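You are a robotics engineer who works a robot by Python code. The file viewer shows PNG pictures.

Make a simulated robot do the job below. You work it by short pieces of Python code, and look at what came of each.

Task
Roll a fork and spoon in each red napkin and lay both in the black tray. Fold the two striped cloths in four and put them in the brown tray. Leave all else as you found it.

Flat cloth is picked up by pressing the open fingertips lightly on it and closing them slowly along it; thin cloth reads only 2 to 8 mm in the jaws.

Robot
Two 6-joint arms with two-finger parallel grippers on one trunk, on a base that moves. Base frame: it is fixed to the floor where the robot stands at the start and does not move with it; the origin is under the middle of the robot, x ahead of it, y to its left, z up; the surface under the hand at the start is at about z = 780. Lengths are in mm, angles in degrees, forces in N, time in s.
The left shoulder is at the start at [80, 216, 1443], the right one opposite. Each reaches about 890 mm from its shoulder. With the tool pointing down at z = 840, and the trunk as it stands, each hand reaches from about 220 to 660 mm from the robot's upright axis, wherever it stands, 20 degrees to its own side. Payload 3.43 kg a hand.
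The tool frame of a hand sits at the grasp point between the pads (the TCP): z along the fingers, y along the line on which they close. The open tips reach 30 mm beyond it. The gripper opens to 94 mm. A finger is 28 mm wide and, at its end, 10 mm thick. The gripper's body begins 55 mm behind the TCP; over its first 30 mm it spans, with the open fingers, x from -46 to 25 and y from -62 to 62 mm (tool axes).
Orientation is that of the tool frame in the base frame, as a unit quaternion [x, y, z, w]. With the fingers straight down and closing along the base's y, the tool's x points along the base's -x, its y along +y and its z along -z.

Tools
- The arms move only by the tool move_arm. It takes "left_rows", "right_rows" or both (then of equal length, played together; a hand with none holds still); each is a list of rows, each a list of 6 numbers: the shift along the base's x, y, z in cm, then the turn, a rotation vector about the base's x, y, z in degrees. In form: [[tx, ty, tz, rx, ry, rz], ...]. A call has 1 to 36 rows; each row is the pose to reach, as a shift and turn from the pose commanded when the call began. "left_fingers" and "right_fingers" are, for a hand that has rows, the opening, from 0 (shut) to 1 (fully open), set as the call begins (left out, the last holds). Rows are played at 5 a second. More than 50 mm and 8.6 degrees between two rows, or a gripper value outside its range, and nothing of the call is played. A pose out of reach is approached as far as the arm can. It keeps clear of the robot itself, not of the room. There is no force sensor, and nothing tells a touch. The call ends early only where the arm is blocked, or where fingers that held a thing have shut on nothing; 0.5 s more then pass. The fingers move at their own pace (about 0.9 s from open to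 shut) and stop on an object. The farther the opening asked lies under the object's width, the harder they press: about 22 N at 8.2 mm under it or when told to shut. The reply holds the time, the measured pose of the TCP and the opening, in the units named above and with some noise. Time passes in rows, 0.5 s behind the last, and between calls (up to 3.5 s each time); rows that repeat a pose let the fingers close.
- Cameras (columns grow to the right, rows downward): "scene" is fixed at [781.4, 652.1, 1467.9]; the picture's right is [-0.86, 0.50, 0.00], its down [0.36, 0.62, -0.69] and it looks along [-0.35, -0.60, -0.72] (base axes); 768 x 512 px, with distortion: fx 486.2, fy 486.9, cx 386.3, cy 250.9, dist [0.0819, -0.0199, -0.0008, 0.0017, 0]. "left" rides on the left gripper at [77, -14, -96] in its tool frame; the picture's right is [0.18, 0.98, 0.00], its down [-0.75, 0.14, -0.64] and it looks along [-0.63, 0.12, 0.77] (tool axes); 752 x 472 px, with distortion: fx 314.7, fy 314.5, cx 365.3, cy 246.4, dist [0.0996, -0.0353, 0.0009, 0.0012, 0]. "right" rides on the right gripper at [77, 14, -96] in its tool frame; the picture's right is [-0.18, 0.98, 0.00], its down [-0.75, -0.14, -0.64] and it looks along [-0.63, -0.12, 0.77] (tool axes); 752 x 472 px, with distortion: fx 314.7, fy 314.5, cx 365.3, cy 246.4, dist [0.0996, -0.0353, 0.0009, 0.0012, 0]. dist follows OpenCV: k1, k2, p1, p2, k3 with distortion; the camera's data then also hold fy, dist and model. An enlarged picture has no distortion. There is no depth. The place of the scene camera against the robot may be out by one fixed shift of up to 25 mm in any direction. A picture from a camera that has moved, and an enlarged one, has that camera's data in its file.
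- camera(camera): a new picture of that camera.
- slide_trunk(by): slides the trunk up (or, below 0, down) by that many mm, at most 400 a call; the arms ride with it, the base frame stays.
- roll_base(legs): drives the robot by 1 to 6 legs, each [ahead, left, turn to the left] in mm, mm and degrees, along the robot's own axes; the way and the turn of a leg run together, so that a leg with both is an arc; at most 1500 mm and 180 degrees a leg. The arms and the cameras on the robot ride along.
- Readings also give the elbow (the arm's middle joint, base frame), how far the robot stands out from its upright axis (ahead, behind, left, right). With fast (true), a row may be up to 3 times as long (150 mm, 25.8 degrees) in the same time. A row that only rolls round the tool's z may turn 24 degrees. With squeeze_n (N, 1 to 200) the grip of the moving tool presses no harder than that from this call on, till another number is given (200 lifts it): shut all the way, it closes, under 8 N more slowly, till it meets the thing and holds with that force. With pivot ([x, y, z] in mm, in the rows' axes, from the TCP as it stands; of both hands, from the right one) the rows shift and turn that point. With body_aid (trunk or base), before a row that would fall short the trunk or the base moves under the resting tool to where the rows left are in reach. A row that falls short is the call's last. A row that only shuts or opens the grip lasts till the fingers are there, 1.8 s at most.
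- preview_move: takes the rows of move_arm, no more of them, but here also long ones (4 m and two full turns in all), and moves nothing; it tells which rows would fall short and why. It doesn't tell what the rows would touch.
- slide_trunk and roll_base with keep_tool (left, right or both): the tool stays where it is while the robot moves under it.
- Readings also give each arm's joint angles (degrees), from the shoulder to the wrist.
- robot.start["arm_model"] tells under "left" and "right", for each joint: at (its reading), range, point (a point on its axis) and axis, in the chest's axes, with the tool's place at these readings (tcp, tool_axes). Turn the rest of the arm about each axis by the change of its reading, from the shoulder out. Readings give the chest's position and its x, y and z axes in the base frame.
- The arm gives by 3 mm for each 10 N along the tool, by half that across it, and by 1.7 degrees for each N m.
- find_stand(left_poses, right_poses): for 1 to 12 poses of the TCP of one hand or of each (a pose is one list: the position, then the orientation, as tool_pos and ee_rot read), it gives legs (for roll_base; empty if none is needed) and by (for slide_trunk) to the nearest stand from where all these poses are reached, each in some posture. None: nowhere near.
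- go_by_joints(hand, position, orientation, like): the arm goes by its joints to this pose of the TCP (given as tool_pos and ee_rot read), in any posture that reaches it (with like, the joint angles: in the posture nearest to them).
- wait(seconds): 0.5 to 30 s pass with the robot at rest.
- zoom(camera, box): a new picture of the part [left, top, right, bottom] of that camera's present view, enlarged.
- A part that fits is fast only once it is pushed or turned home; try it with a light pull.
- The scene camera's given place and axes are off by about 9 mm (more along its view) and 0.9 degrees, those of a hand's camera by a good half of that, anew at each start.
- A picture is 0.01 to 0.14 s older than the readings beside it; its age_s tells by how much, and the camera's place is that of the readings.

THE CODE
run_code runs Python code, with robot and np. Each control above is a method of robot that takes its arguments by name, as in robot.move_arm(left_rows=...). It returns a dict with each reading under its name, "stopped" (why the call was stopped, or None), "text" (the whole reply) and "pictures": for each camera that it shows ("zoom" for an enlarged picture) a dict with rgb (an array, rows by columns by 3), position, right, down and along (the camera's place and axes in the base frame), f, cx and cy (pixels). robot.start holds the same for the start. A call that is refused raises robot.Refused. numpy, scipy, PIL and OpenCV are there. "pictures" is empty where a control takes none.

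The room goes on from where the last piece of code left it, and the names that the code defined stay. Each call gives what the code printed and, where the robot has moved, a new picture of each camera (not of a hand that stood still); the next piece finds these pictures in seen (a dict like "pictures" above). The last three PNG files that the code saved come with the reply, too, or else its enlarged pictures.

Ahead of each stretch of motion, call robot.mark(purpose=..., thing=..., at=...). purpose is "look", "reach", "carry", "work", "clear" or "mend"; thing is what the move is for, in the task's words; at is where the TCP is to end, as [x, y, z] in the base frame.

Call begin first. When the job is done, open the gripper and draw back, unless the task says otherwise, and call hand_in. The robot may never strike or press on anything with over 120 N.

Request:
begin()

```text
The code runs in /workdir/runs/start0.
time_s: 0.0
left_tool_pos: [460.7, 23.9, 950.4]
left_ee_rot: [-0.001, 1.0, 0.0, 0.0]
left_finger_gap: 94.0
left_joint angles: [-26.7, 12.0, 0.0, 95.3, 0.0, -107.3, 26.8]
left_elbow: [180.0, 165.0, 1096.0]
right_tool_pos: [490.7, -351.2, 896.3]
right_ee_rot: [-0.001, 1.0, 0.0, -0.001]
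right_finger_gap: 94.0
right_joint angles: [18.3, 12.2, 0.0, 85.3, 0.0, -97.6, -18.4]
right_elbow: [187.0, -251.0, 1097.0]
trunk travel left (down, up): [-774.0, 66.0]
robot x, y, heading: [2.1, 1.4, 0.1]
stands out: [540.0, 330.0, 310.0, 410.0]
chest position: [0.3, -0.1, 1442.9]
chest axes: [[1.0, 0.0, -0.0002], [0.0, 1.0, 0.0001], [0.0002, -0.0001, 1.0]]
at 0 s; pictures: scene, right, left
```

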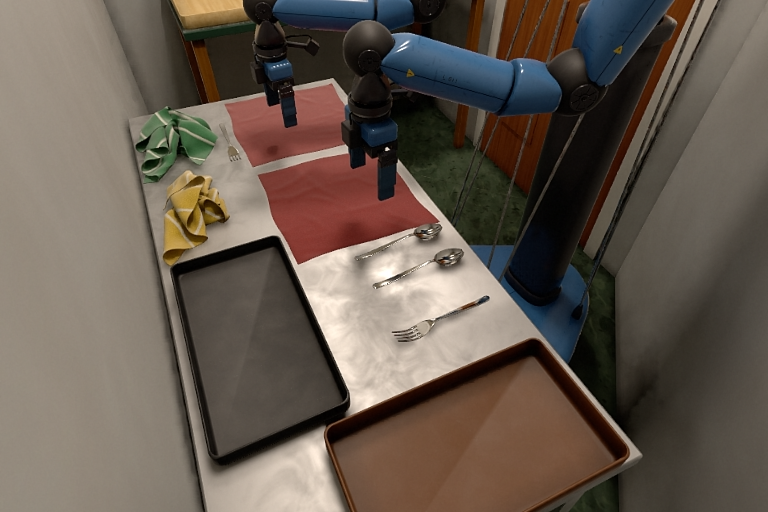

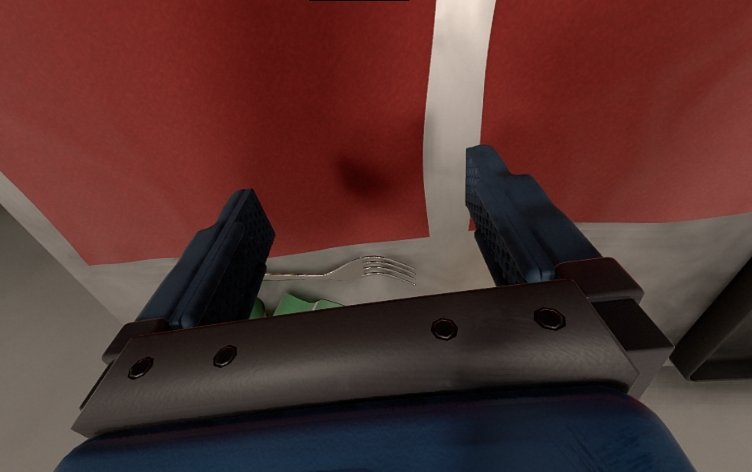

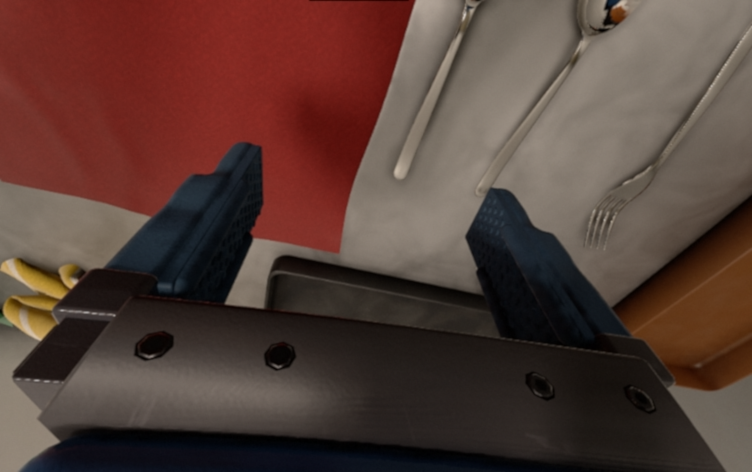

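```python
import os, json
from PIL import Image
print(robot.start.keys())
print(robot.start['text'])
print(robot.start['arm_model'])
for k,v in robot.start['pictures'].items():
    print(k,{a:b for a,b in v.items() if a!='rgb'})
z=robot.zoom(camera='scene',box=[110,70,360,280])
z1=z['pictures']['zoom']
print({a:b for a,b in z1.items() if a!='rgb'}, z1['rgb'].shape)
z=robot.zoom(camera='scene',box=[300,170,520,370])
z=robot.zoom(camera='scene',box=[120,90,260,280])
```

```text
dict_keys(['stopped', 'text', 'time_s', 'left_tool_pos', 'left_ee_rot', 'left_finger_gap', 'left_joint angles', 'left_elbow', 'right_tool_pos', 'right_ee_rot', 'right_finger_gap', 'right_joint angles', 'right_elbow', 'trunk travel left (down, up)', 'robot x, y, heading', 'stands out', 'chest position', 'chest axes', 'pictures', 'arm_model'])
time_s: 0.0
left_tool_pos: [460.7, 23.9, 950.4]
left_ee_rot: [-0.001, 1.0, 0.0, 0.0]
left_finger_gap: 94.0
left_joint angles: [-26.7, 12.0, 0.0, 95.3, 0.0, -107.3, 26.8]
left_elbow: [180.0, 165.0, 1096.0]
right_tool_pos: [490.7, -351.2, 896.3]
right_ee_rot: [-0.001, 1.0, 0.0, -0.001]
right_finger_gap: 94.0
right_joint angles: [18.3, 12.2, 0.0, 85.3, 0.0, -97.6, -18.4]
right_elbow: [187.0, -251.0, 1097.0]
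trunk travel left (down, up): [-774.0, 66.0]
robot x, y, heading: [2.1, 1.4, 0.1]
stands out: [540.0, 330.0, 310.0, 410.0]
chest position: [0.3, -0.1, 1442.9]
chest axes: [[1.0, 0.0, -0.0002], [0.0, 1.0, 0.0001], [0.0002, -0.0001, 1.0]]
{'left': {'at': [-26.73, 12.02, 0.0, 95.33, 0.0, -107.3, 26.83], 'range': [[-107.0, 107.0], [-66.0, 124.0], [0.0, 0.0], [2.0, 147.0], [-164.0, 164.0], [-115.0, 115.0], [-172.0, 172.0]], 'point': [[79.7, 215.7, 102.1], [79.7, 215.7, 0.2], [99.9, 205.5, -106.1], [179.5, 165.5, -346.5], [276.0, 116.9, -351.5], [460.1, 24.2, -287.1], [460.1, 24.1, -357.1]], 'axis': [[-0.0002, 0.0001, 1.0], [-0.4498, -0.8931, 0.0], [0.0, 0.0, 0.0], [-0.4498, -0.8931, 0.0], [-0.8524, 0.4293, -0.2985], [-0.4498, -0.8931, 0.0], [-0.0011, 0.0005, 1.0]], 'slides': [False, False, False, False, False, False, False], 'tcp': [460.3, 24.1, -492.1], 'tool_axes': [[-1.0, -0.0017, -0.0011], [-0.0017, 1.0, -0.0005], [0.0011, -0.0005, -1.0]]}, 'right': {'at': [18.28, 12.22, 0.0, 85.33, 0.02, -97.6, -18.35], 'range': [[-107.0, 107.0], [-66.0, 124.0], [0.0, 0.0], [2.0, 147.0], [-164.0, 164.0], [-115.0, 115.0], [-172.0, 172.0]], 'point': [[79.7, -215.5, 102.1], [79.7, -215.5, 0.2], [101.6, -222.8, -106.0], [186.9, -251.0, -346.1], [287.2, -284.1, -369.5], [490.5, -351.2, -341.1], [490.4, -351.2, -411.1]], 'axis': [[0.0002, -0.0001, -1.0], [-0.3136, -0.9495, 0.0], [0.0, 0.0, 0.0], [-0.3136, -0.9495, 0.0], [0.9413, -0.3109, 0.1315], [-0.3136, -0.9496, -0.0003], [-0.0007, 0.0006, -1.0]], 'slides': [False, False, False, False, False, False, False], 'tcp': [490.3, -351.1, -546.1], 'tool_axes': [[-1.0, -0.0013, 0.0007], [-0.0013, 1.0, 0.0006], [-0.0007, 0.0006, -1.0]]}}
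scene {'position': array([ 781.4,  652.1, 1467.9]), 'right': array([-0.8647,  0.5022,  0.    ]), 'down': array([ 0.3617,  0.6229, -0.6937]), 'along': array([-0.3484, -0.5999, -0.7203]), 'f': 486.2, 'cx': 386.3, 'cy': 250.9, 'fy': 486.9, 'dist': array([ 0.0819, -0.0199, -0.0008,  0.0017,  0.    ]), 'model': 'radial', 'age_s': 0.032}
right {'position': array([ 414.9, -336.3,  992.8]), 'right': array([0.1813, 0.9835, 0.0018]), 'down': array([ 0.7539, -0.1402,  0.642 ]), 'along': array([ 0.6315, -0.115 , -0.7668]), 'f': 314.7, 'cx': 365.3, 'cy': 246.4, 'fy': 314.5, 'dist': array([ 0.0996, -0.0353,  0.0009,  0.0012,  0.    ]), 'model': 'radial', 'age_s': 0.04}
left {'position': array([ 383.9,   10. , 1046.6]), 'right': array([-1.873e-01,  9.823e-01,  5.000e-04]), 'down': array([0.7518, 0.143 , 0.6436]), 'along': array([ 0.6322,  0.1209, -0.7653]), 'f': 314.7, 'cx': 365.3, 'cy': 246.4, 'fy': 314.5, 'dist': array([ 0.0996, -0.0353,  0.0009,  0.0012,  0.    ]), 'model': 'radial', 'age_s': 0.022}
{'position': array([ 781.4,  652.1, 1467.9]), 'right': array([-0.8647,  0.5022,  0.    ]), 'down': array([ 0.3617,  0.6229, -0.6937]), 'along': array([-0.3484, -0.5999, -0.7203]), 'f': 1198.6, 'cx': 749.7, 'cy': 440.2, 'age_s': 0.032} (512, 768, 3)
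at 0 s; pictures: 002_zoom.png, 003_zoom.png, 004_zoom.png
```

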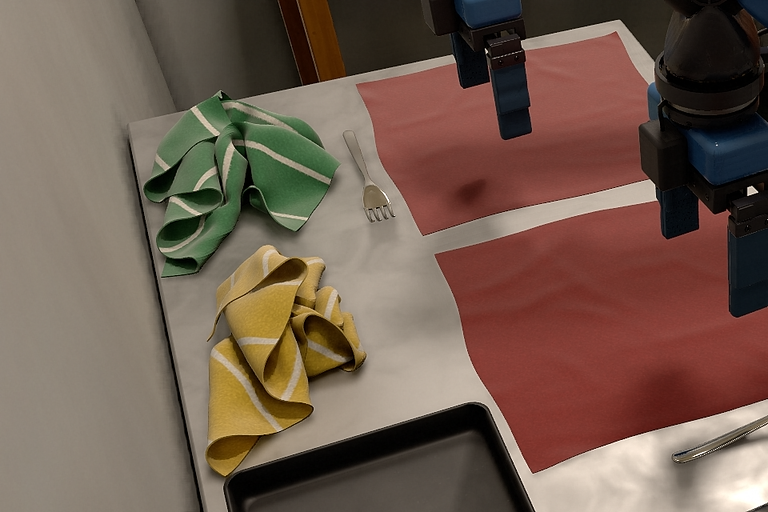

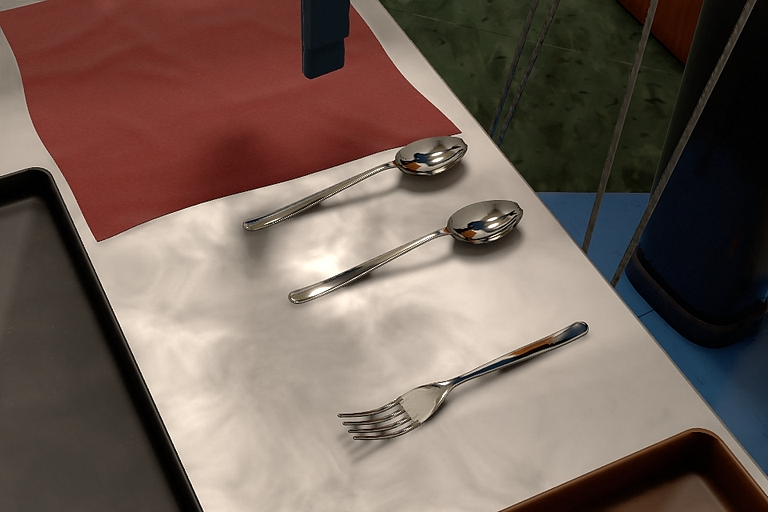

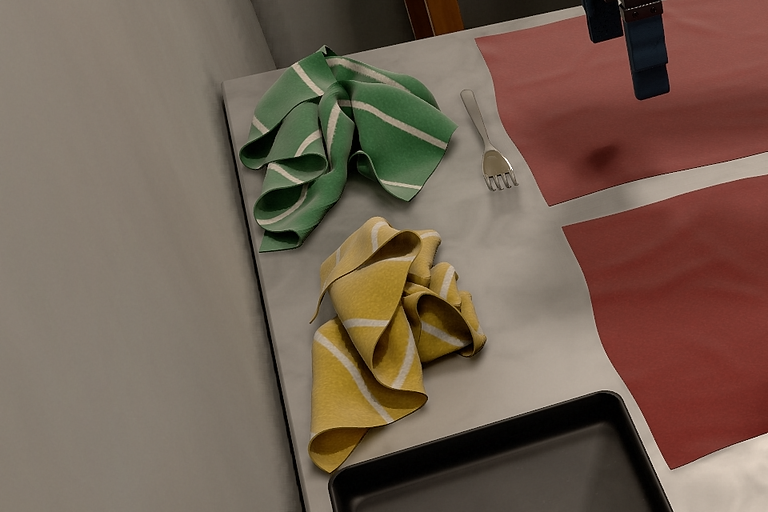

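```python
import cv2
from PIL import ImageDraw
from scipy.spatial.transform import Rotation as Rot
def proj(c,P):
    P=np.asarray(P,float); d=P-c['position']
    x=d@c['right'];y=d@c['down'];z=d@c['along']
    x=x/z;y=y/z
    if 'dist' in c and c['dist'] is not None:
        k1,k2,p1,p2,k3=c['dist']; r2=x*x+y*y
        r2c=np.minimum(r2,2.6)
        s=1+k1*r2c+k2*r2c**2+k3*r2c**3
        x,y=x*s+2*p1*x*y+p2*(r2+2*x*x), y*s+p1*(r2+2*y*y)+2*p2*x*y
    u=c['f']*x+c['cx']; v=c.get('fy',c['f'])*y+c['cy']
    u=np.where(z>0,u,-1e4)
    return np.stack([u,v],-1)
def ray(c,uv):
    K=np.array([[c['f'],0,c['cx']],[0,c.get('fy',c['f']),c['cy']],[0,0,1.]])
    D=np.array(c['dist'],float) if 'dist' in c and c['dist'] is not None else np.zeros(5)
    p=cv2.undistortPoints(np.array(uv,float).reshape(-1,1,2),K,D).reshape(-1,2)
    d=p[:,:1]*c['right']+p[:,1:]*c['down']+c['along']
    return d/np.linalg.norm(d,axis=1,keepdims=True)
def onz(c,uv,z=780):
    d=ray(c,uv); t=(z-c['position'][2])/d[:,2]
    return np.round(c['position']+d*t[:,None],1)
def tri(*obs):
    A=np.zeros((3,3));b=np.zeros(3)
    for c,uv in obs:
        d=ray(c,uv)[0];M=np.eye(3)-np.outer(d,d);A+=M;b+=M@c['position']
    P=np.linalg.solve(A,b)
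    return np.round(P,1),[np.round(np.linalg.norm(np.cross(P-c['position'],ray(c,uv)[0])),1) for c,uv in obs]
def top(c,x0,x1,y0,y1,z=780,s=1.0,name=None,grid=50):
    # image: up=+x, left=+y
    H=int((x1-x0)*s);W=int((y1-y0)*s)
    X=x1-(np.arange(H)+.5)/s;Y=y1-(np.arange(W)+.5)/s
    P=np.stack(list(np.meshgrid(X,Y,indexing='ij'))+[np.full((H,W),z)],-1)
    uv=proj(c,P).astype(np.float32)
    im=cv2.remap(np.ascontiguousarray(c['rgb']),uv[...,0],uv[...,1],cv2.INTER_CUBIC)
    I=Image.fromarray(im).convert('RGBA');O=Image.new('RGBA',I.size,(0,0,0,0));d=ImageDraw.Draw(O)
    if grid:
      for x in range(int(np.ceil(x0/grid))*grid,int(x1)+1,grid):
        r=(x1-x)*s;d.line([(0,r),(W,r)],fill=(0,255,255,70));d.text((2,r-11),str(x),fill=(0,255,255,255))
      for y in range(int(np.ceil(y0/grid))*grid,int(y1)+1,grid):
        r=(y1-y)*s;d.line([(r,0),(r,H)],fill=(0,255,255,70));d.text((r+2,H-12),str(y),fill=(0,255,255,255))
    I=Image.alpha_composite(I,O).convert('RGB')
    if name:I.save(name)
    return I
P0=robot.start['pictures']
top(P0['scene'],200,950,-750,750,s=1.0,name='t1.png')
top(P0['right'],300,950,-750,50,s=1.2,name='t2.png')
top(P0['left'],300,950,-400,500,s=1.2,name='t3.png')
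```

```text
at 0 s; pictures: t1.png, t2.png, t3.png
```

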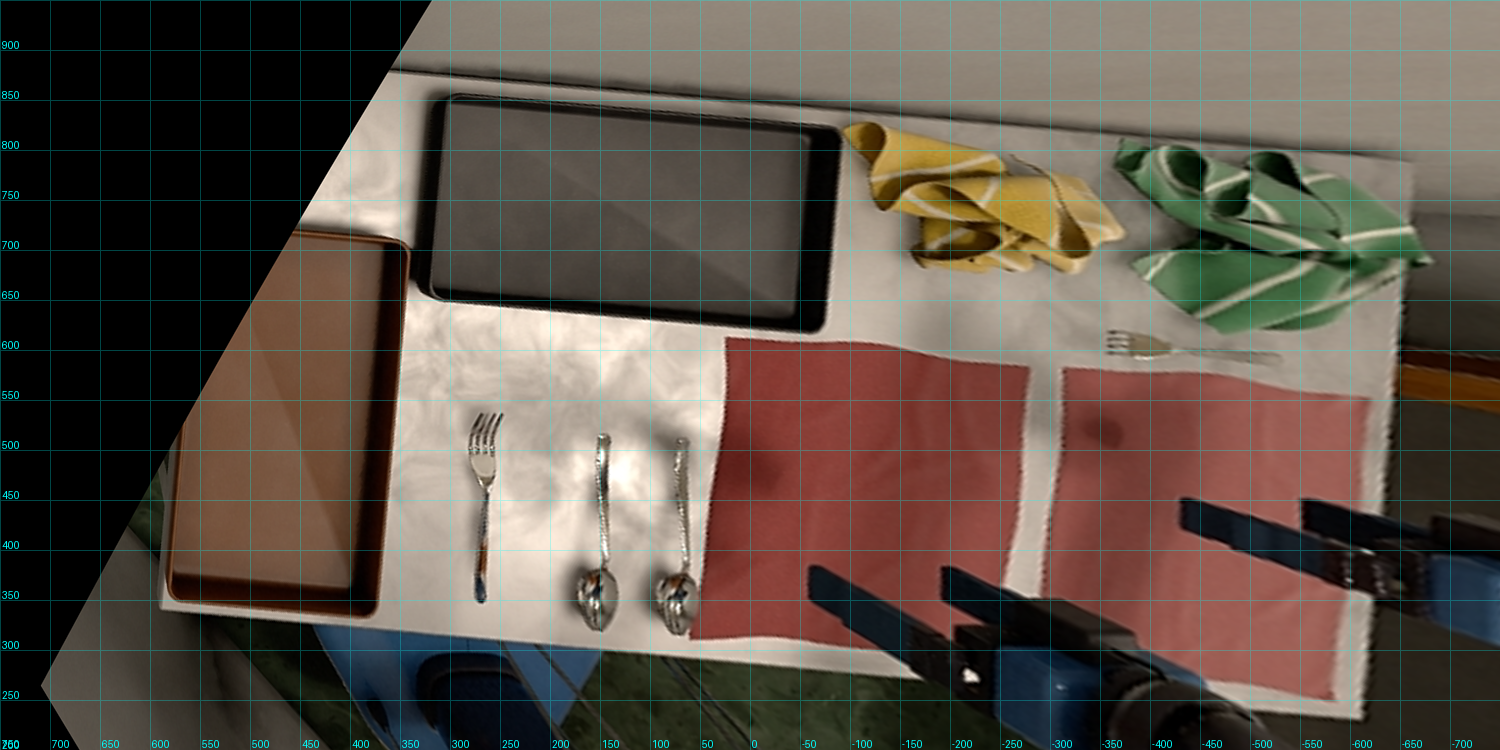

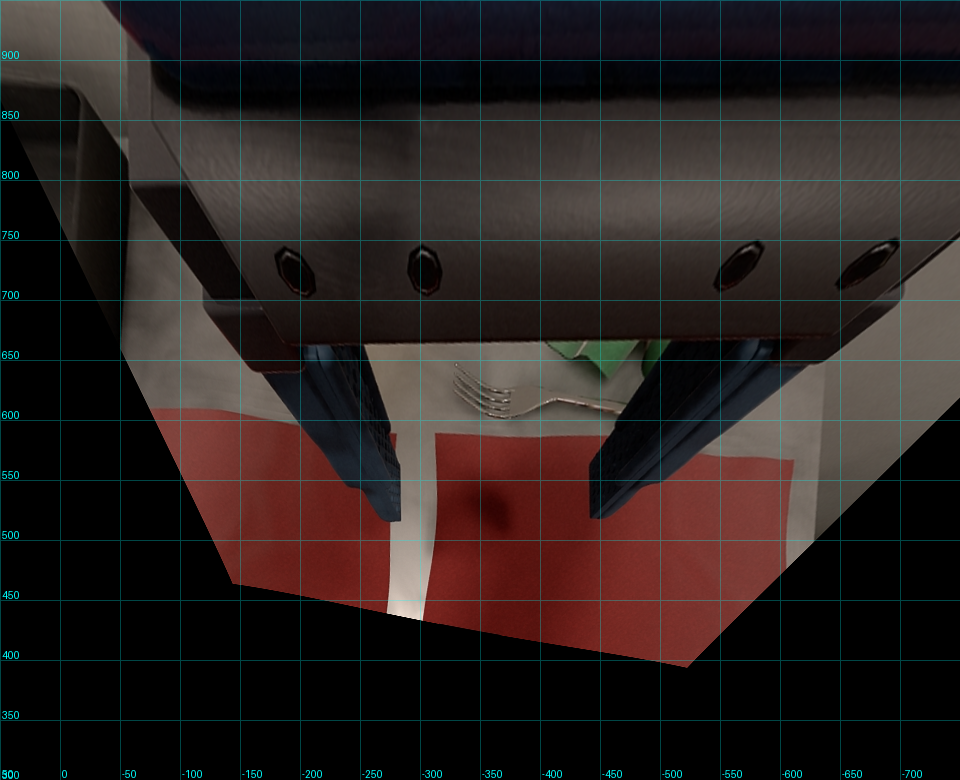

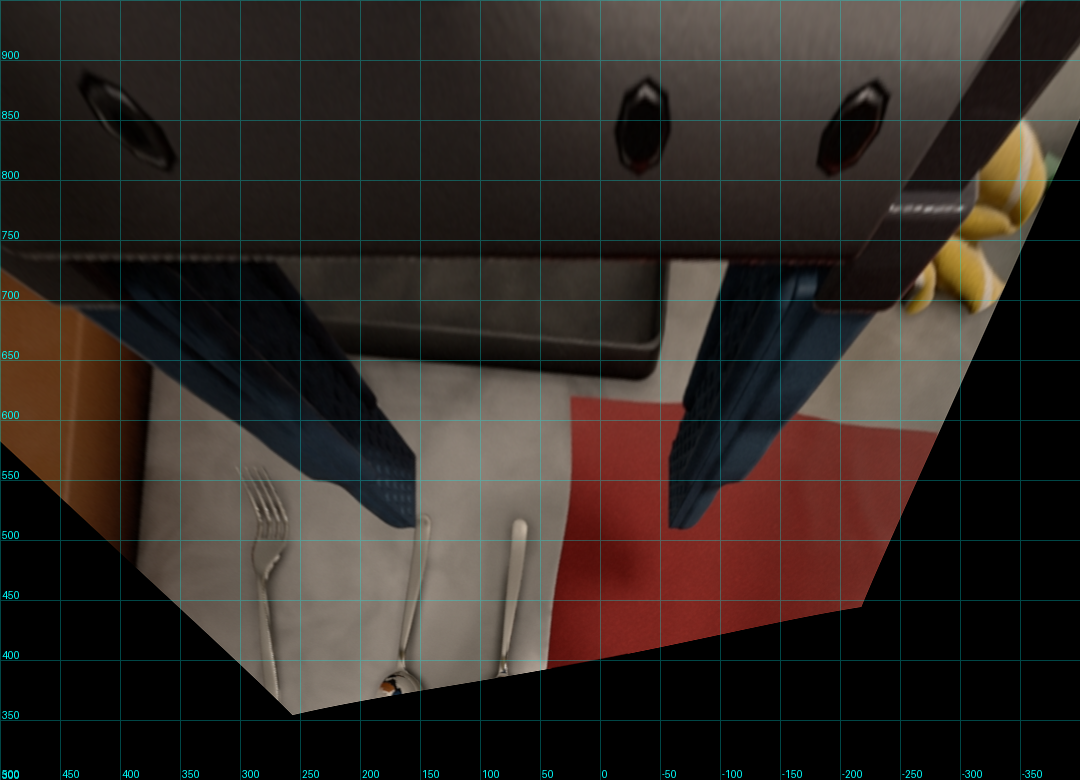

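```python
def Z(cam,box,name=None):
    c=robot.zoom(camera=cam,box=[int(b) for b in box])['pictures']['zoom']
    if name: Image.fromarray(c['rgb']).save(name)
    return c
zg=Z('scene',[110,100,238,185],'a.png')
zy=Z('scene',[125,165,275,265],'b.png')
zl=Z('scene',[290,90,470,210],'c.png')
```

```text
at 0 s; pictures: a.png, b.png, c.png
```

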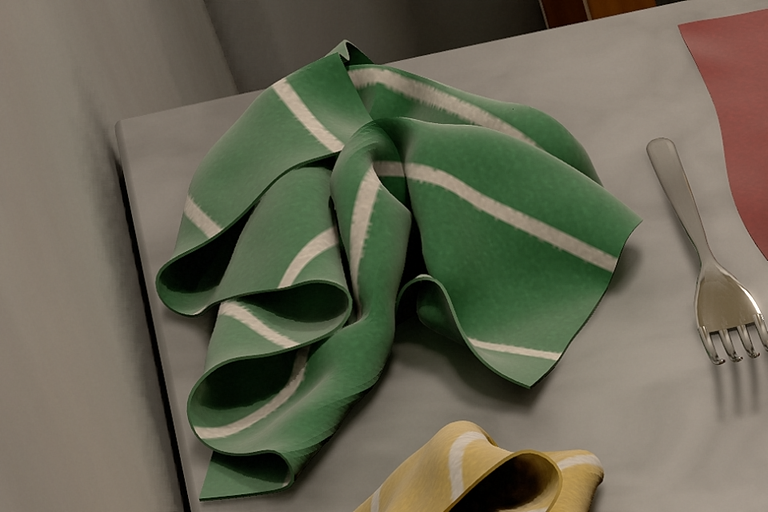

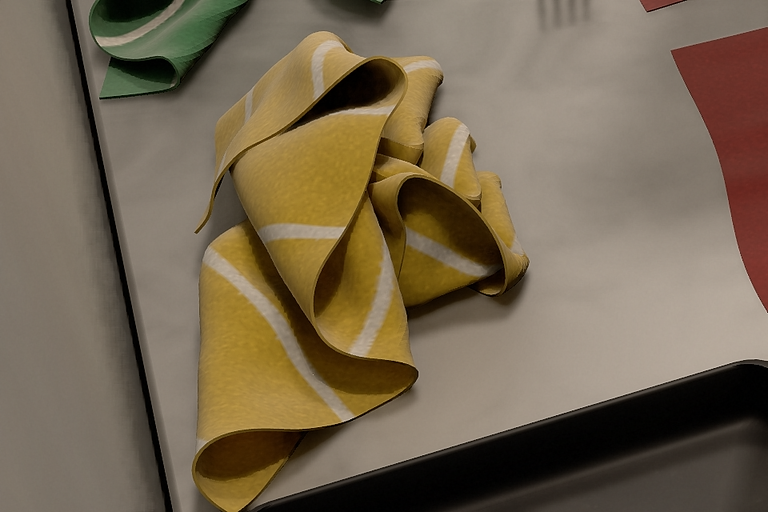

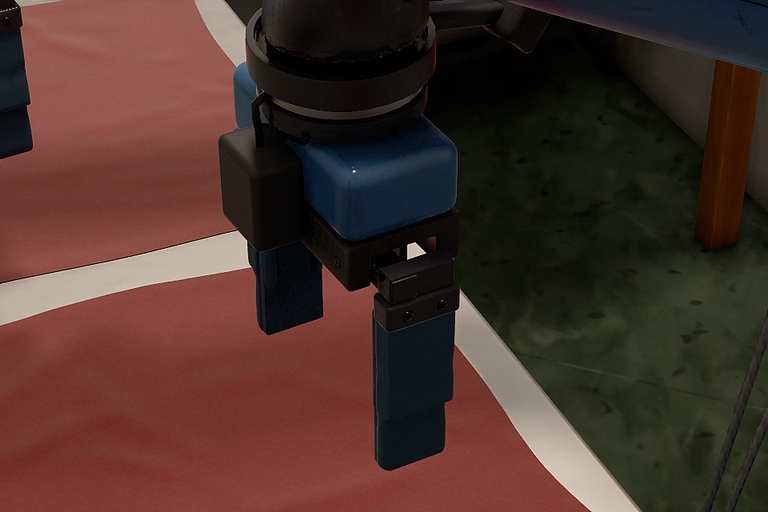

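```python
zs=Z('scene',[345,210,475,297],'a.png')
zf=Z('scene',[378,275,506,360],'b.png')
zr=Z('scene',[200,50,380,170],'c.png')
```

```text
at 0 s; pictures: a.png, b.png, c.png
```

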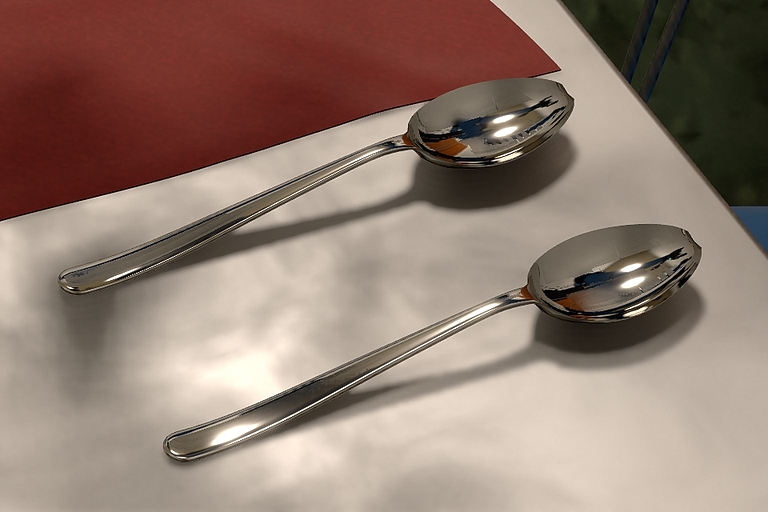

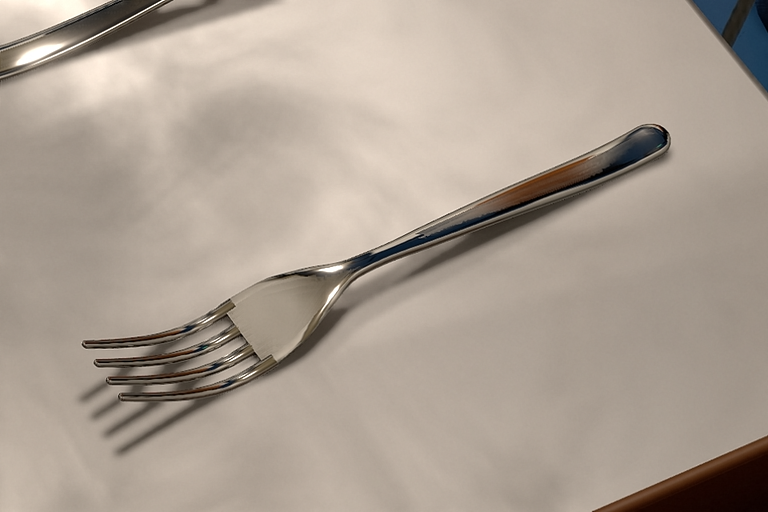

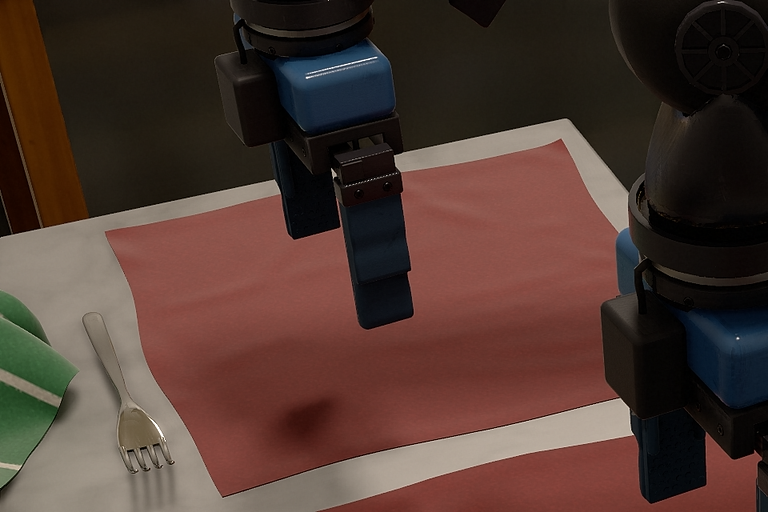

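```python
def tool(r,h):
    return np.array(r[h+'_tool_pos'],float),Rot.from_quat(r[h+'_ee_rot'])
def tips(r,h):
    p,R=tool(r,h);g=r[h+'_finger_gap']/2
    return np.array([p+R.apply([x,s*(g+t),30]) for s in(-1,1) for t in(0,10) for x in(-14,14)])
def draw(c,pts,name=None,col=(0,255,0),k=1):
    I=Image.fromarray(c['rgb']).resize((c['rgb'].shape[1]*k,c['rgb'].shape[0]*k),Image.BICUBIC);d=ImageDraw.Draw(I)
    for u,v in (proj(c,pts)+.5)*k-.5: d.ellipse([u-2,v-2,u+2,v+2],outline=col)
    if name:I.save(name)
    return I
r0=robot.start
a=draw(zl,tips(r0,'left'));b=draw(zr,tips(r0,'right'))
I=Image.new('RGB',(1536,512));I.paste(a,(0,0));I.paste(b,(768,0));I.save('a.png')
print(np.round(proj(zl,tips(r0,'left')),1));print(np.round(proj(zr,tips(r0,'right')),1))
draw(P0['left'],tips(r0,'left'),'b.png',k=2);draw(P0['right'],tips(r0,'right'),'c.png',k=2)
```

```text
[[241.4 335.5]
 [298.1 316.1]
 [231.  323.6]
 [287.5 304.5]
 [346.1 455.6]
 [405.4 433.6]
 [358.1 469.4]
 [417.6 447. ]]
[[273.4 245.2]
 [321.2 232. ]
 [267.  237.2]
 [314.6 224.1]
 [337.  325.4]
 [386.6 310.8]
 [344.1 334.4]
 [393.9 319.6]]
at 0 s; pictures: a.png, b.png, c.png
```

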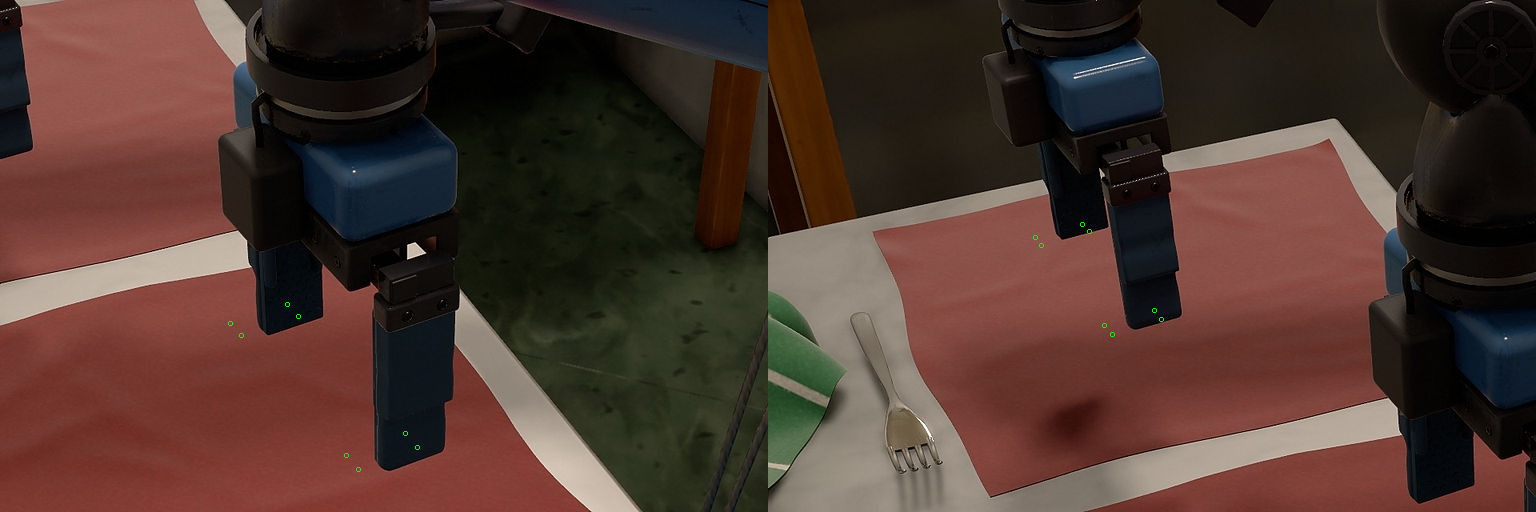

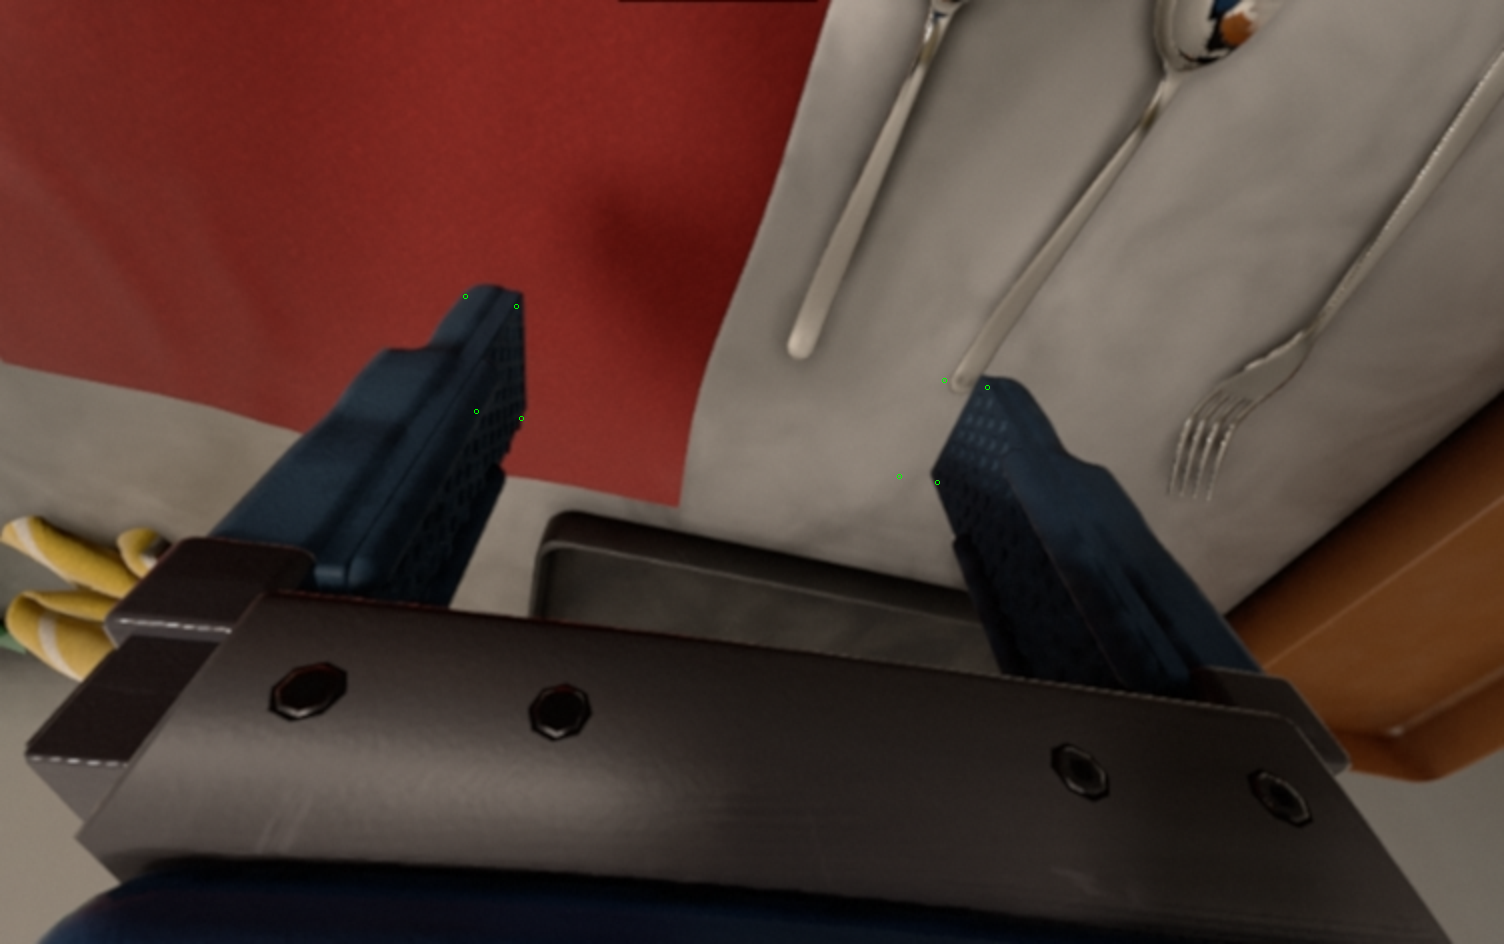

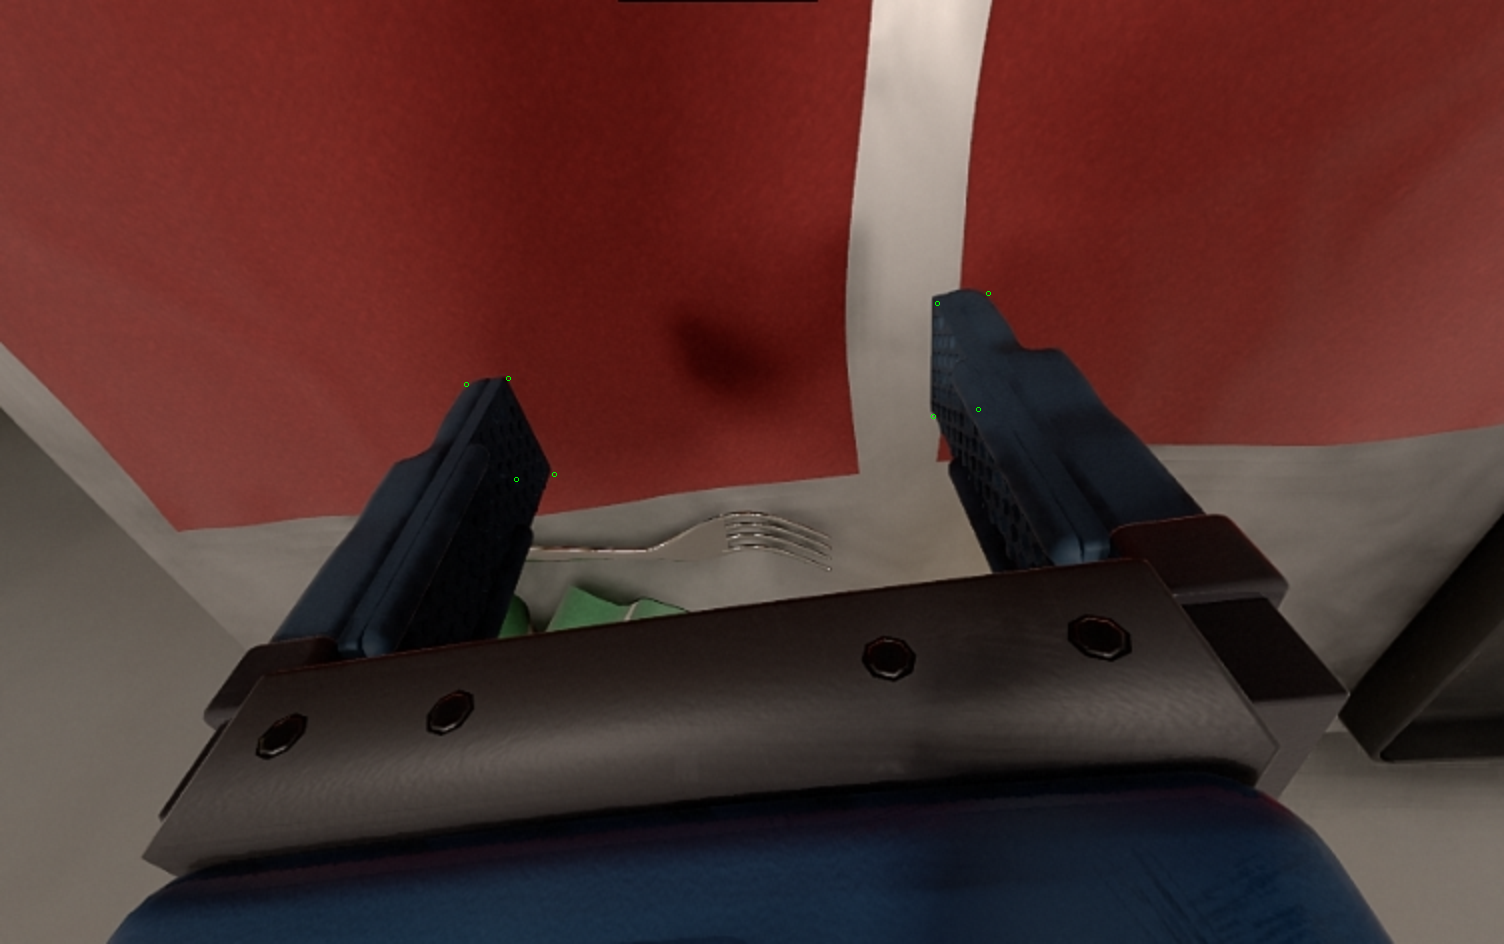

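```python
from scipy.optimize import least_squares
CAL={'scene':np.zeros(6),'left':np.zeros(6),'right':np.zeros(6)}
def fix(c,cam,cal=None):
    q=CAL[cam] if cal is None else cal
    c=dict(c);M=np.stack([c['right'],c['down'],c['along']],1)
    U,S,Vt=np.linalg.svd(M);M=U@Vt
    c['position']=c['position']+M@q[:3]
    M=M@Rot.from_rotvec(np.radians(q[3:])).as_matrix()
    c['right'],c['down'],c['along']=M.T
    return c
h2=lambda u,v:((u+.5)/2-.5,(v+.5)/2-.5)
TL=tips(r0,'left');TR=tips(r0,'right')
known=[(zl,'scene',TL[0],(268,335),2),(zl,'scene',TL[1],(322,317),2),(zl,'scene',TL[6],(386,472),3),(zl,'scene',TL[7],(445,452),3),
(zr,'scene',TR[0],(293,240),2),(zr,'scene',TR[1],(339,229),3),(zr,'scene',TR[6],(365,331),3),(zr,'scene',TR[7],(414,318),3),
(P0['left'],'left',TL[1],h2(522,293),1),(P0['left'],'left',TL[0],h2(526,412),1.5),(P0['left'],'left',TL[5],h2(980,376),1),(P0['left'],'left',TL[4],h2(931,472),1),
(P0['right'],'right',TR[1],h2(507,378),1),(P0['right'],'right',TR[0],h2(550,468),1),(P0['right'],'right',TR[5],h2(932,298),1),(P0['right'],'right',TR[4],h2(932,410),1.5)]
feat=[ (0.7,0.7,[(z1,'scene',(533,472)),(P0['left'],'left',h2(680,506))]),
(0.7,0.7,[(z1,'scene',(435,254)),(P0['right'],'right',h2(937,461))]),
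(0.7,0.7,[(zr,'scene',(223,496)),(P0['right'],'right',h2(859,473))]),
(0.7,0.7,[(zr,'scene',(106,232)),(P0['right'],'right',h2(178,531))]),
(3,2,[(zs,'scene',(58,283)),(P0['left'],'left',h2(797,359))]),
(3,2,[(zs,'scene',(164,449)),(P0['left'],'left',h2(956,391))]),
(18,10,[(zf,'scene',(82,344)),(P0['left'],'left',h2(1171,493))]),
(18,10,[(zf,'scene',(119,397)),(P0['left'],'left',h2(1210,498))]),
(18,10,[(zr,'scene',(132,472)),(P0['right'],'right',h2(830,569))]),
]
def solve(known,feat,zt_prior=(780,6)):
    X0=np.concatenate([np.zeros(18),[780.]]+[onz(f[2][0][0],f[2][0][2],780+f[0])[0] for f in feat])
    def res(X):
        cal={'scene':X[:6],'left':X[6:12],'right':X[12:18]};zt=X[18];r=[]
        r+=list(X[:3]/14)+list(X[3:6]/0.6)+list(X[6:9]/3)+list(X[9:12]/.35)+list(X[12:15]/3)+list(X[15:18]/.35)+[(zt-zt_prior[0])/zt_prior[1]]
        for c,cam,P,uv,s in known: r+=list((proj(fix(c,cam,cal[cam]),P)-uv)/s)
        for i,(h,sh,obs) in enumerate(feat):
            P=X[19+3*i:22+3*i];r.append((P[2]-zt-h)/sh)
            for c,cam,uv in obs: r+=list((proj(fix(c,cam,cal[cam]),P)-uv)/(1.5 if cam=='scene' else 0.8))
        return np.array(r)
    s=least_squares(res,X0);X=s.x
    sd=np.sqrt(np.diag(np.linalg.inv(s.jac.T@s.jac)))
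    print('cost',s.cost,'zt',X[18],sd[18]);print(np.round(X[:18].reshape(3,6),2));print(np.round(X[19:].reshape(-1,3),1));print(np.round(s.fun[19:],1))
    return X
X=solve(known,feat)
CAL={'scene':X[:6],'left':X[6:12],'right':X[12:18]};ZT=X[18]
top(fix(P0['scene'],'scene'),200,950,-750,750,z=ZT,s=1.0,name='t1.png')
```

```text
cost 20.62177185388946 zt 780.7215107447286 1.0775333845953803
[[-11.59  -1.88   9.82   0.04   0.1   -0.59]
 [ -3.98  -0.2    8.8   -0.1   -0.13  -0.06]
 [  0.85   0.52  -0.74  -0.24  -0.09   0.47]]
[[ 618.3   21.3  781.6]
 [ 590.7 -279.7  781.2]
 [ 590.9 -311.9  781.2]
 [ 564.5 -609.2  781.9]
 [ 519.5   61.2  783.6]
 [ 522.7  138.2  782.5]
 [ 548.8  251.   800. ]
 [ 548.6  270.3  799.8]
 [ 630.6 -330.4  798.2]]
[-0.8  0.5  0.9  0.  -0.3  0.2  0.1 -0.4 -0.1 -0.2  0.7 -0.7 -0.3 -0.2
  0.1 -0.7  0.8 -0.1  0.5  0.6  0.1 -1.6 -1.6  1.6 -0.5 -1.3  1.5  1.6
 -0.2 -0.3 -0.9  0.1  0.3  0.2  0.6 -0.3 -0.1 -0.4 -0.2 -0.7  0.2  0.
 -0.4 -0.1 -0.4  0.2  0.   0.7 -0.6  0.8 -0.2 -0.6 -0.   0.2  0.  -0.2
  0.2 -0.6 -0.1 -0.1  0.3  0.   0.1 -0.2 -0.   0.2 -0.2  0.1 -0.   0.
  0.  -0.  -0.1  0.7  0.5 -0.4  0.8]
at 0 s; pictures: t1.png
```

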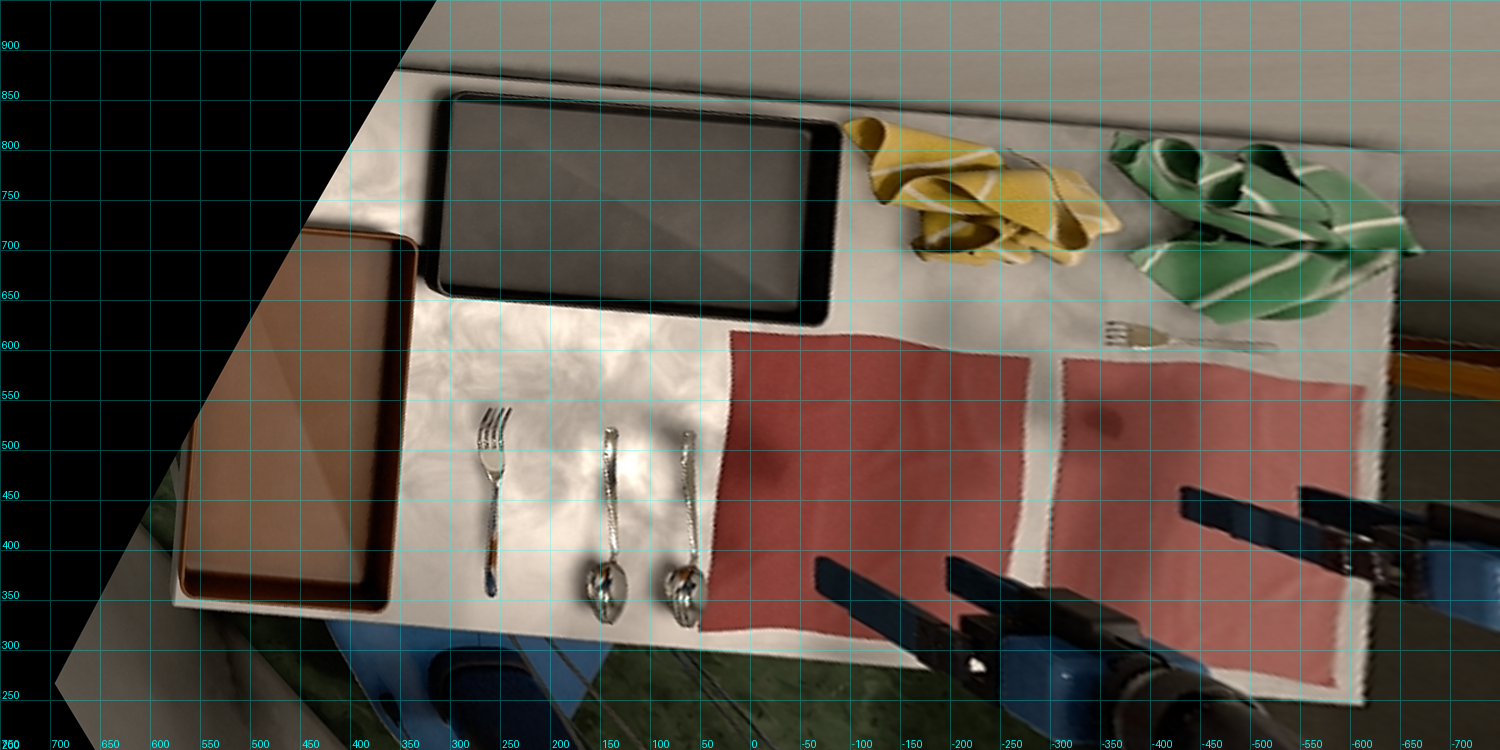

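```python
def ZC(cam,box,name=None):
    return fix(Z(cam,box,name),cam)
def bright(c,g=0.6):
    c=dict(c);c['rgb']=(255*(c['rgb']/255.)**g).astype(np.uint8);return c
S0=fix(P0['scene'],'scene')
c=ZC('scene',[340,0,768,400]);Image.fromarray(bright(c)['rgb']).save('a.png')
top(bright(S0),-1200,900,-1800,700,z=0,s=0.45,name='b.png',grid=200)
c=ZC('scene',[150,0,500,150]);Image.fromarray(bright(c)['rgb']).save('c.png')
```

```text
at 0 s; pictures: a.png, b.png, c.png
```

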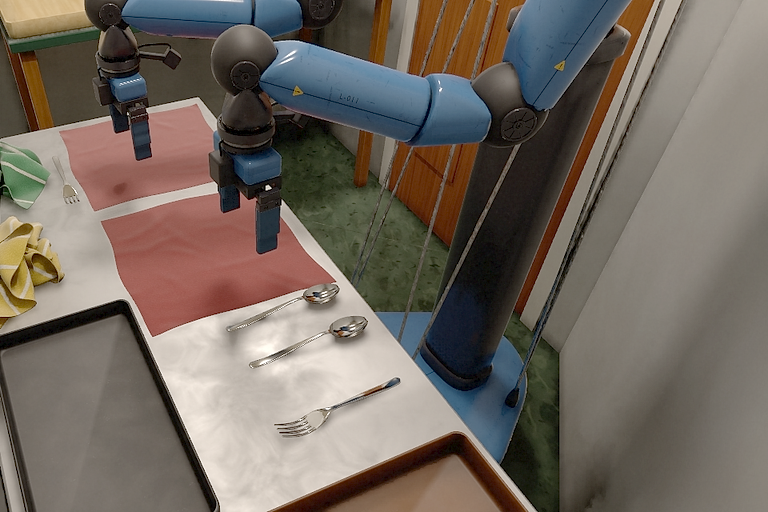

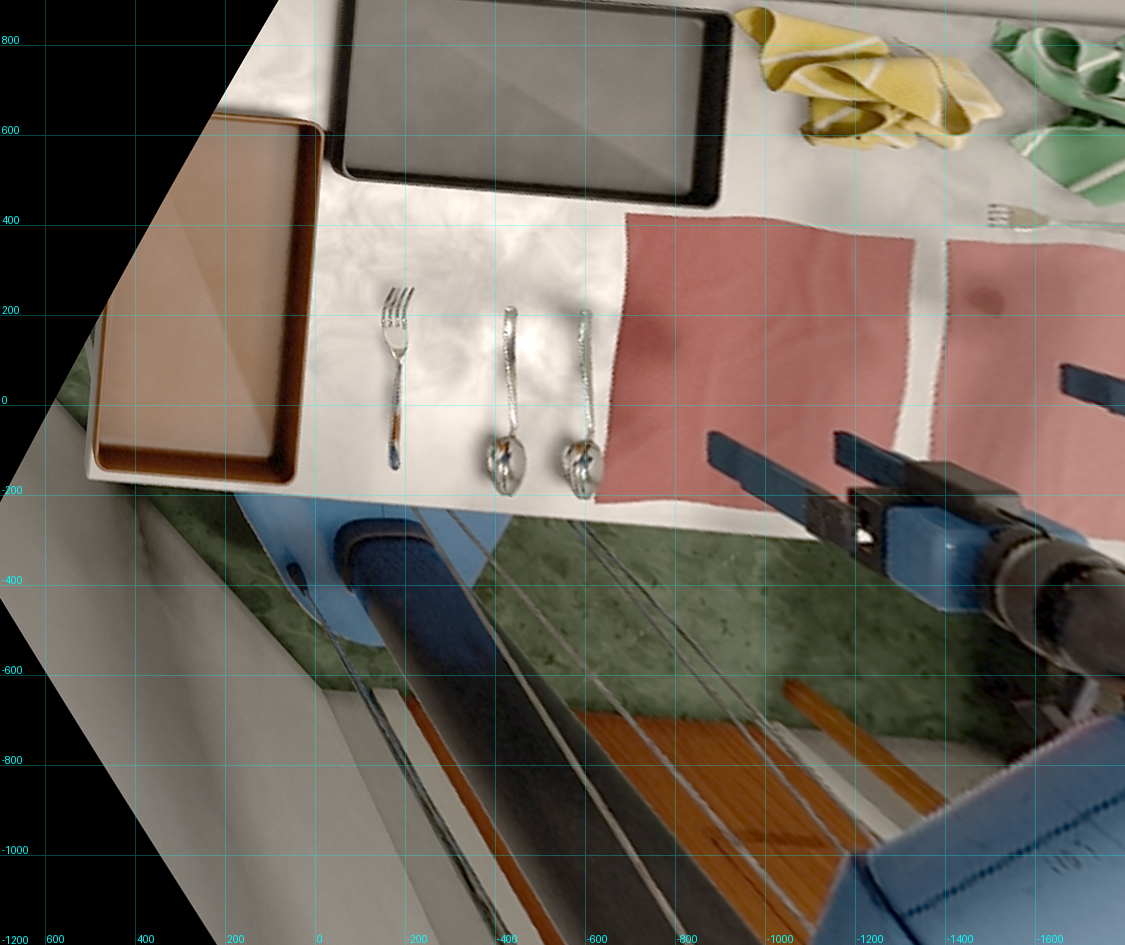

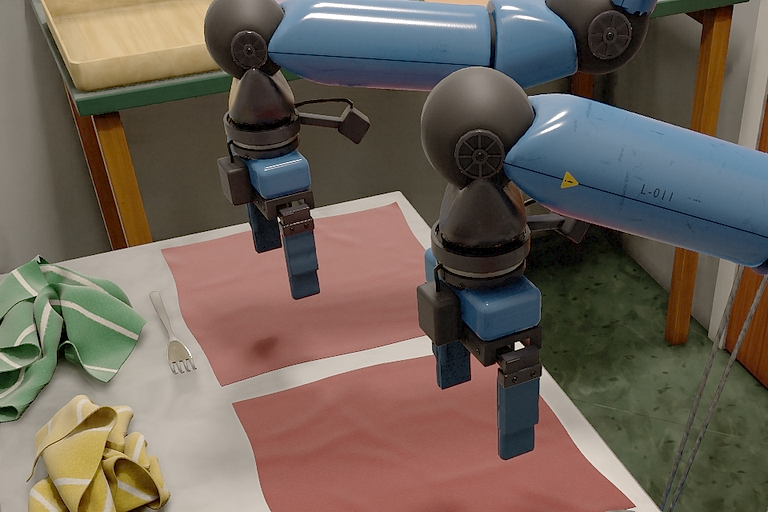

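```python
L0=fix(P0['left'],'left');R0=fix(P0['right'],'right')
zs_,zf_,zr_,z1_=[fix(c,'scene') for c in (zs,zf,zr,z1)]
n1=tri((zs_,(405,143)),(L0,h2(943,12)));n2=tri((zs_,(527,296)),(L0,h2(1172,72)));print(n1,n2)
nf=tri((zf_,(352,268)),(L0,h2(1310,332)));print('fork1 neck',nf)
nf2=tri((zr_,(127,402)),(R0,h2(655,549)));print('fork2 neck',nf2)
def onplane(c,uv,A,B):
    A=np.array(A,float);B=np.array(B,float);n=np.cross(B-A,[0,0,1.]);d=ray(c,uv)
    t=((A-c['position'])@n)/(d@n);return np.round(c['position']+d*t[:,None],1)
print(onplane(zs_,[(58,283),(100,275),(160,254),(220,224),(290,190),(350,163),(385,148),(405,143),(574,100)],[519.5,61.2,783],n1[0]))
print(onplane(zs_,[(164,449),(210,436),(280,407),(350,374),(420,339),(490,307),(527,296),(701,244)],[522.7,138.2,783],n2[0]))
fe=onz(zf_,[(668,133)],783.5)[0];print(fe)
print(onplane(zf_,[(668,133),(620,153),(560,181),(500,206),(440,232),(390,253),(352,268),(255,330),(101,371)],fe,[548.7,260.6,800]))
print(onz(zr_,[(91,312)],783.5),onz(zr_,[(152,467)],799),onz(zr_,[(110,358)],789),onz(zr_,[(127,402)],794))
c=ZC('scene',[160,225,360,358],'a.png');cb=c
c=ZC('right',[240,225,440,310],'b.png');cr=c
c=ZC('left',[240,220,520,345],'c.png');cl=c
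```

```text
(array([394.9,  71.9, 796.7]), [np.float64(0.3), np.float64(0.3)]) (array([397.2, 148.5, 794.8]), [np.float64(0.4), np.float64(0.4)])
fork1 neck (array([467.5, 260.5, 790.7]), [np.float64(0.9), np.float64(0.9)])
fork2 neck (array([ 611. , -407.6,  790.1]), [np.float64(0.8), np.float64(0.8)])
[[519.6  61.2 783.7]
 [505.   62.4 781.1]
 [483.7  64.3 781.7]
 [462.2  66.1 786.6]
 [436.9  68.3 792. ]
 [415.   70.2 795.5]
 [402.1  71.3 797.3]
 [394.6  71.9 796.6]
 [329.7  77.5 791. ]]
[[522.6 138.2 782.3]
 [507.1 139.5 780.8]
 [483.2 141.4 782.9]
 [459.1 143.4 786.9]
 [434.8 145.4 792. ]
 [410.1 147.4 795.6]
 [396.7 148.5 794.7]
 [331.9 153.9 790.3]]
[354.6 262.  783.5]
[[354.6 262.  783.5]
 [372.5 261.9 785. ]
 [394.2 261.7 785.3]
 [415.7 261.6 787.2]
 [436.8 261.4 788.5]
 [454.  261.3 789.9]
 [467.  261.2 791.5]
 [498.5 261.  783.4]
 [548.4 260.6 799.3]]
[[ 599.5 -521.1  783.5]] [[ 620.5 -329.4  799. ]] [[ 605.9 -458.5  789. ]] [[ 612.3 -402.8  794. ]]
at 0 s; pictures: a.png, b.png, c.png
```

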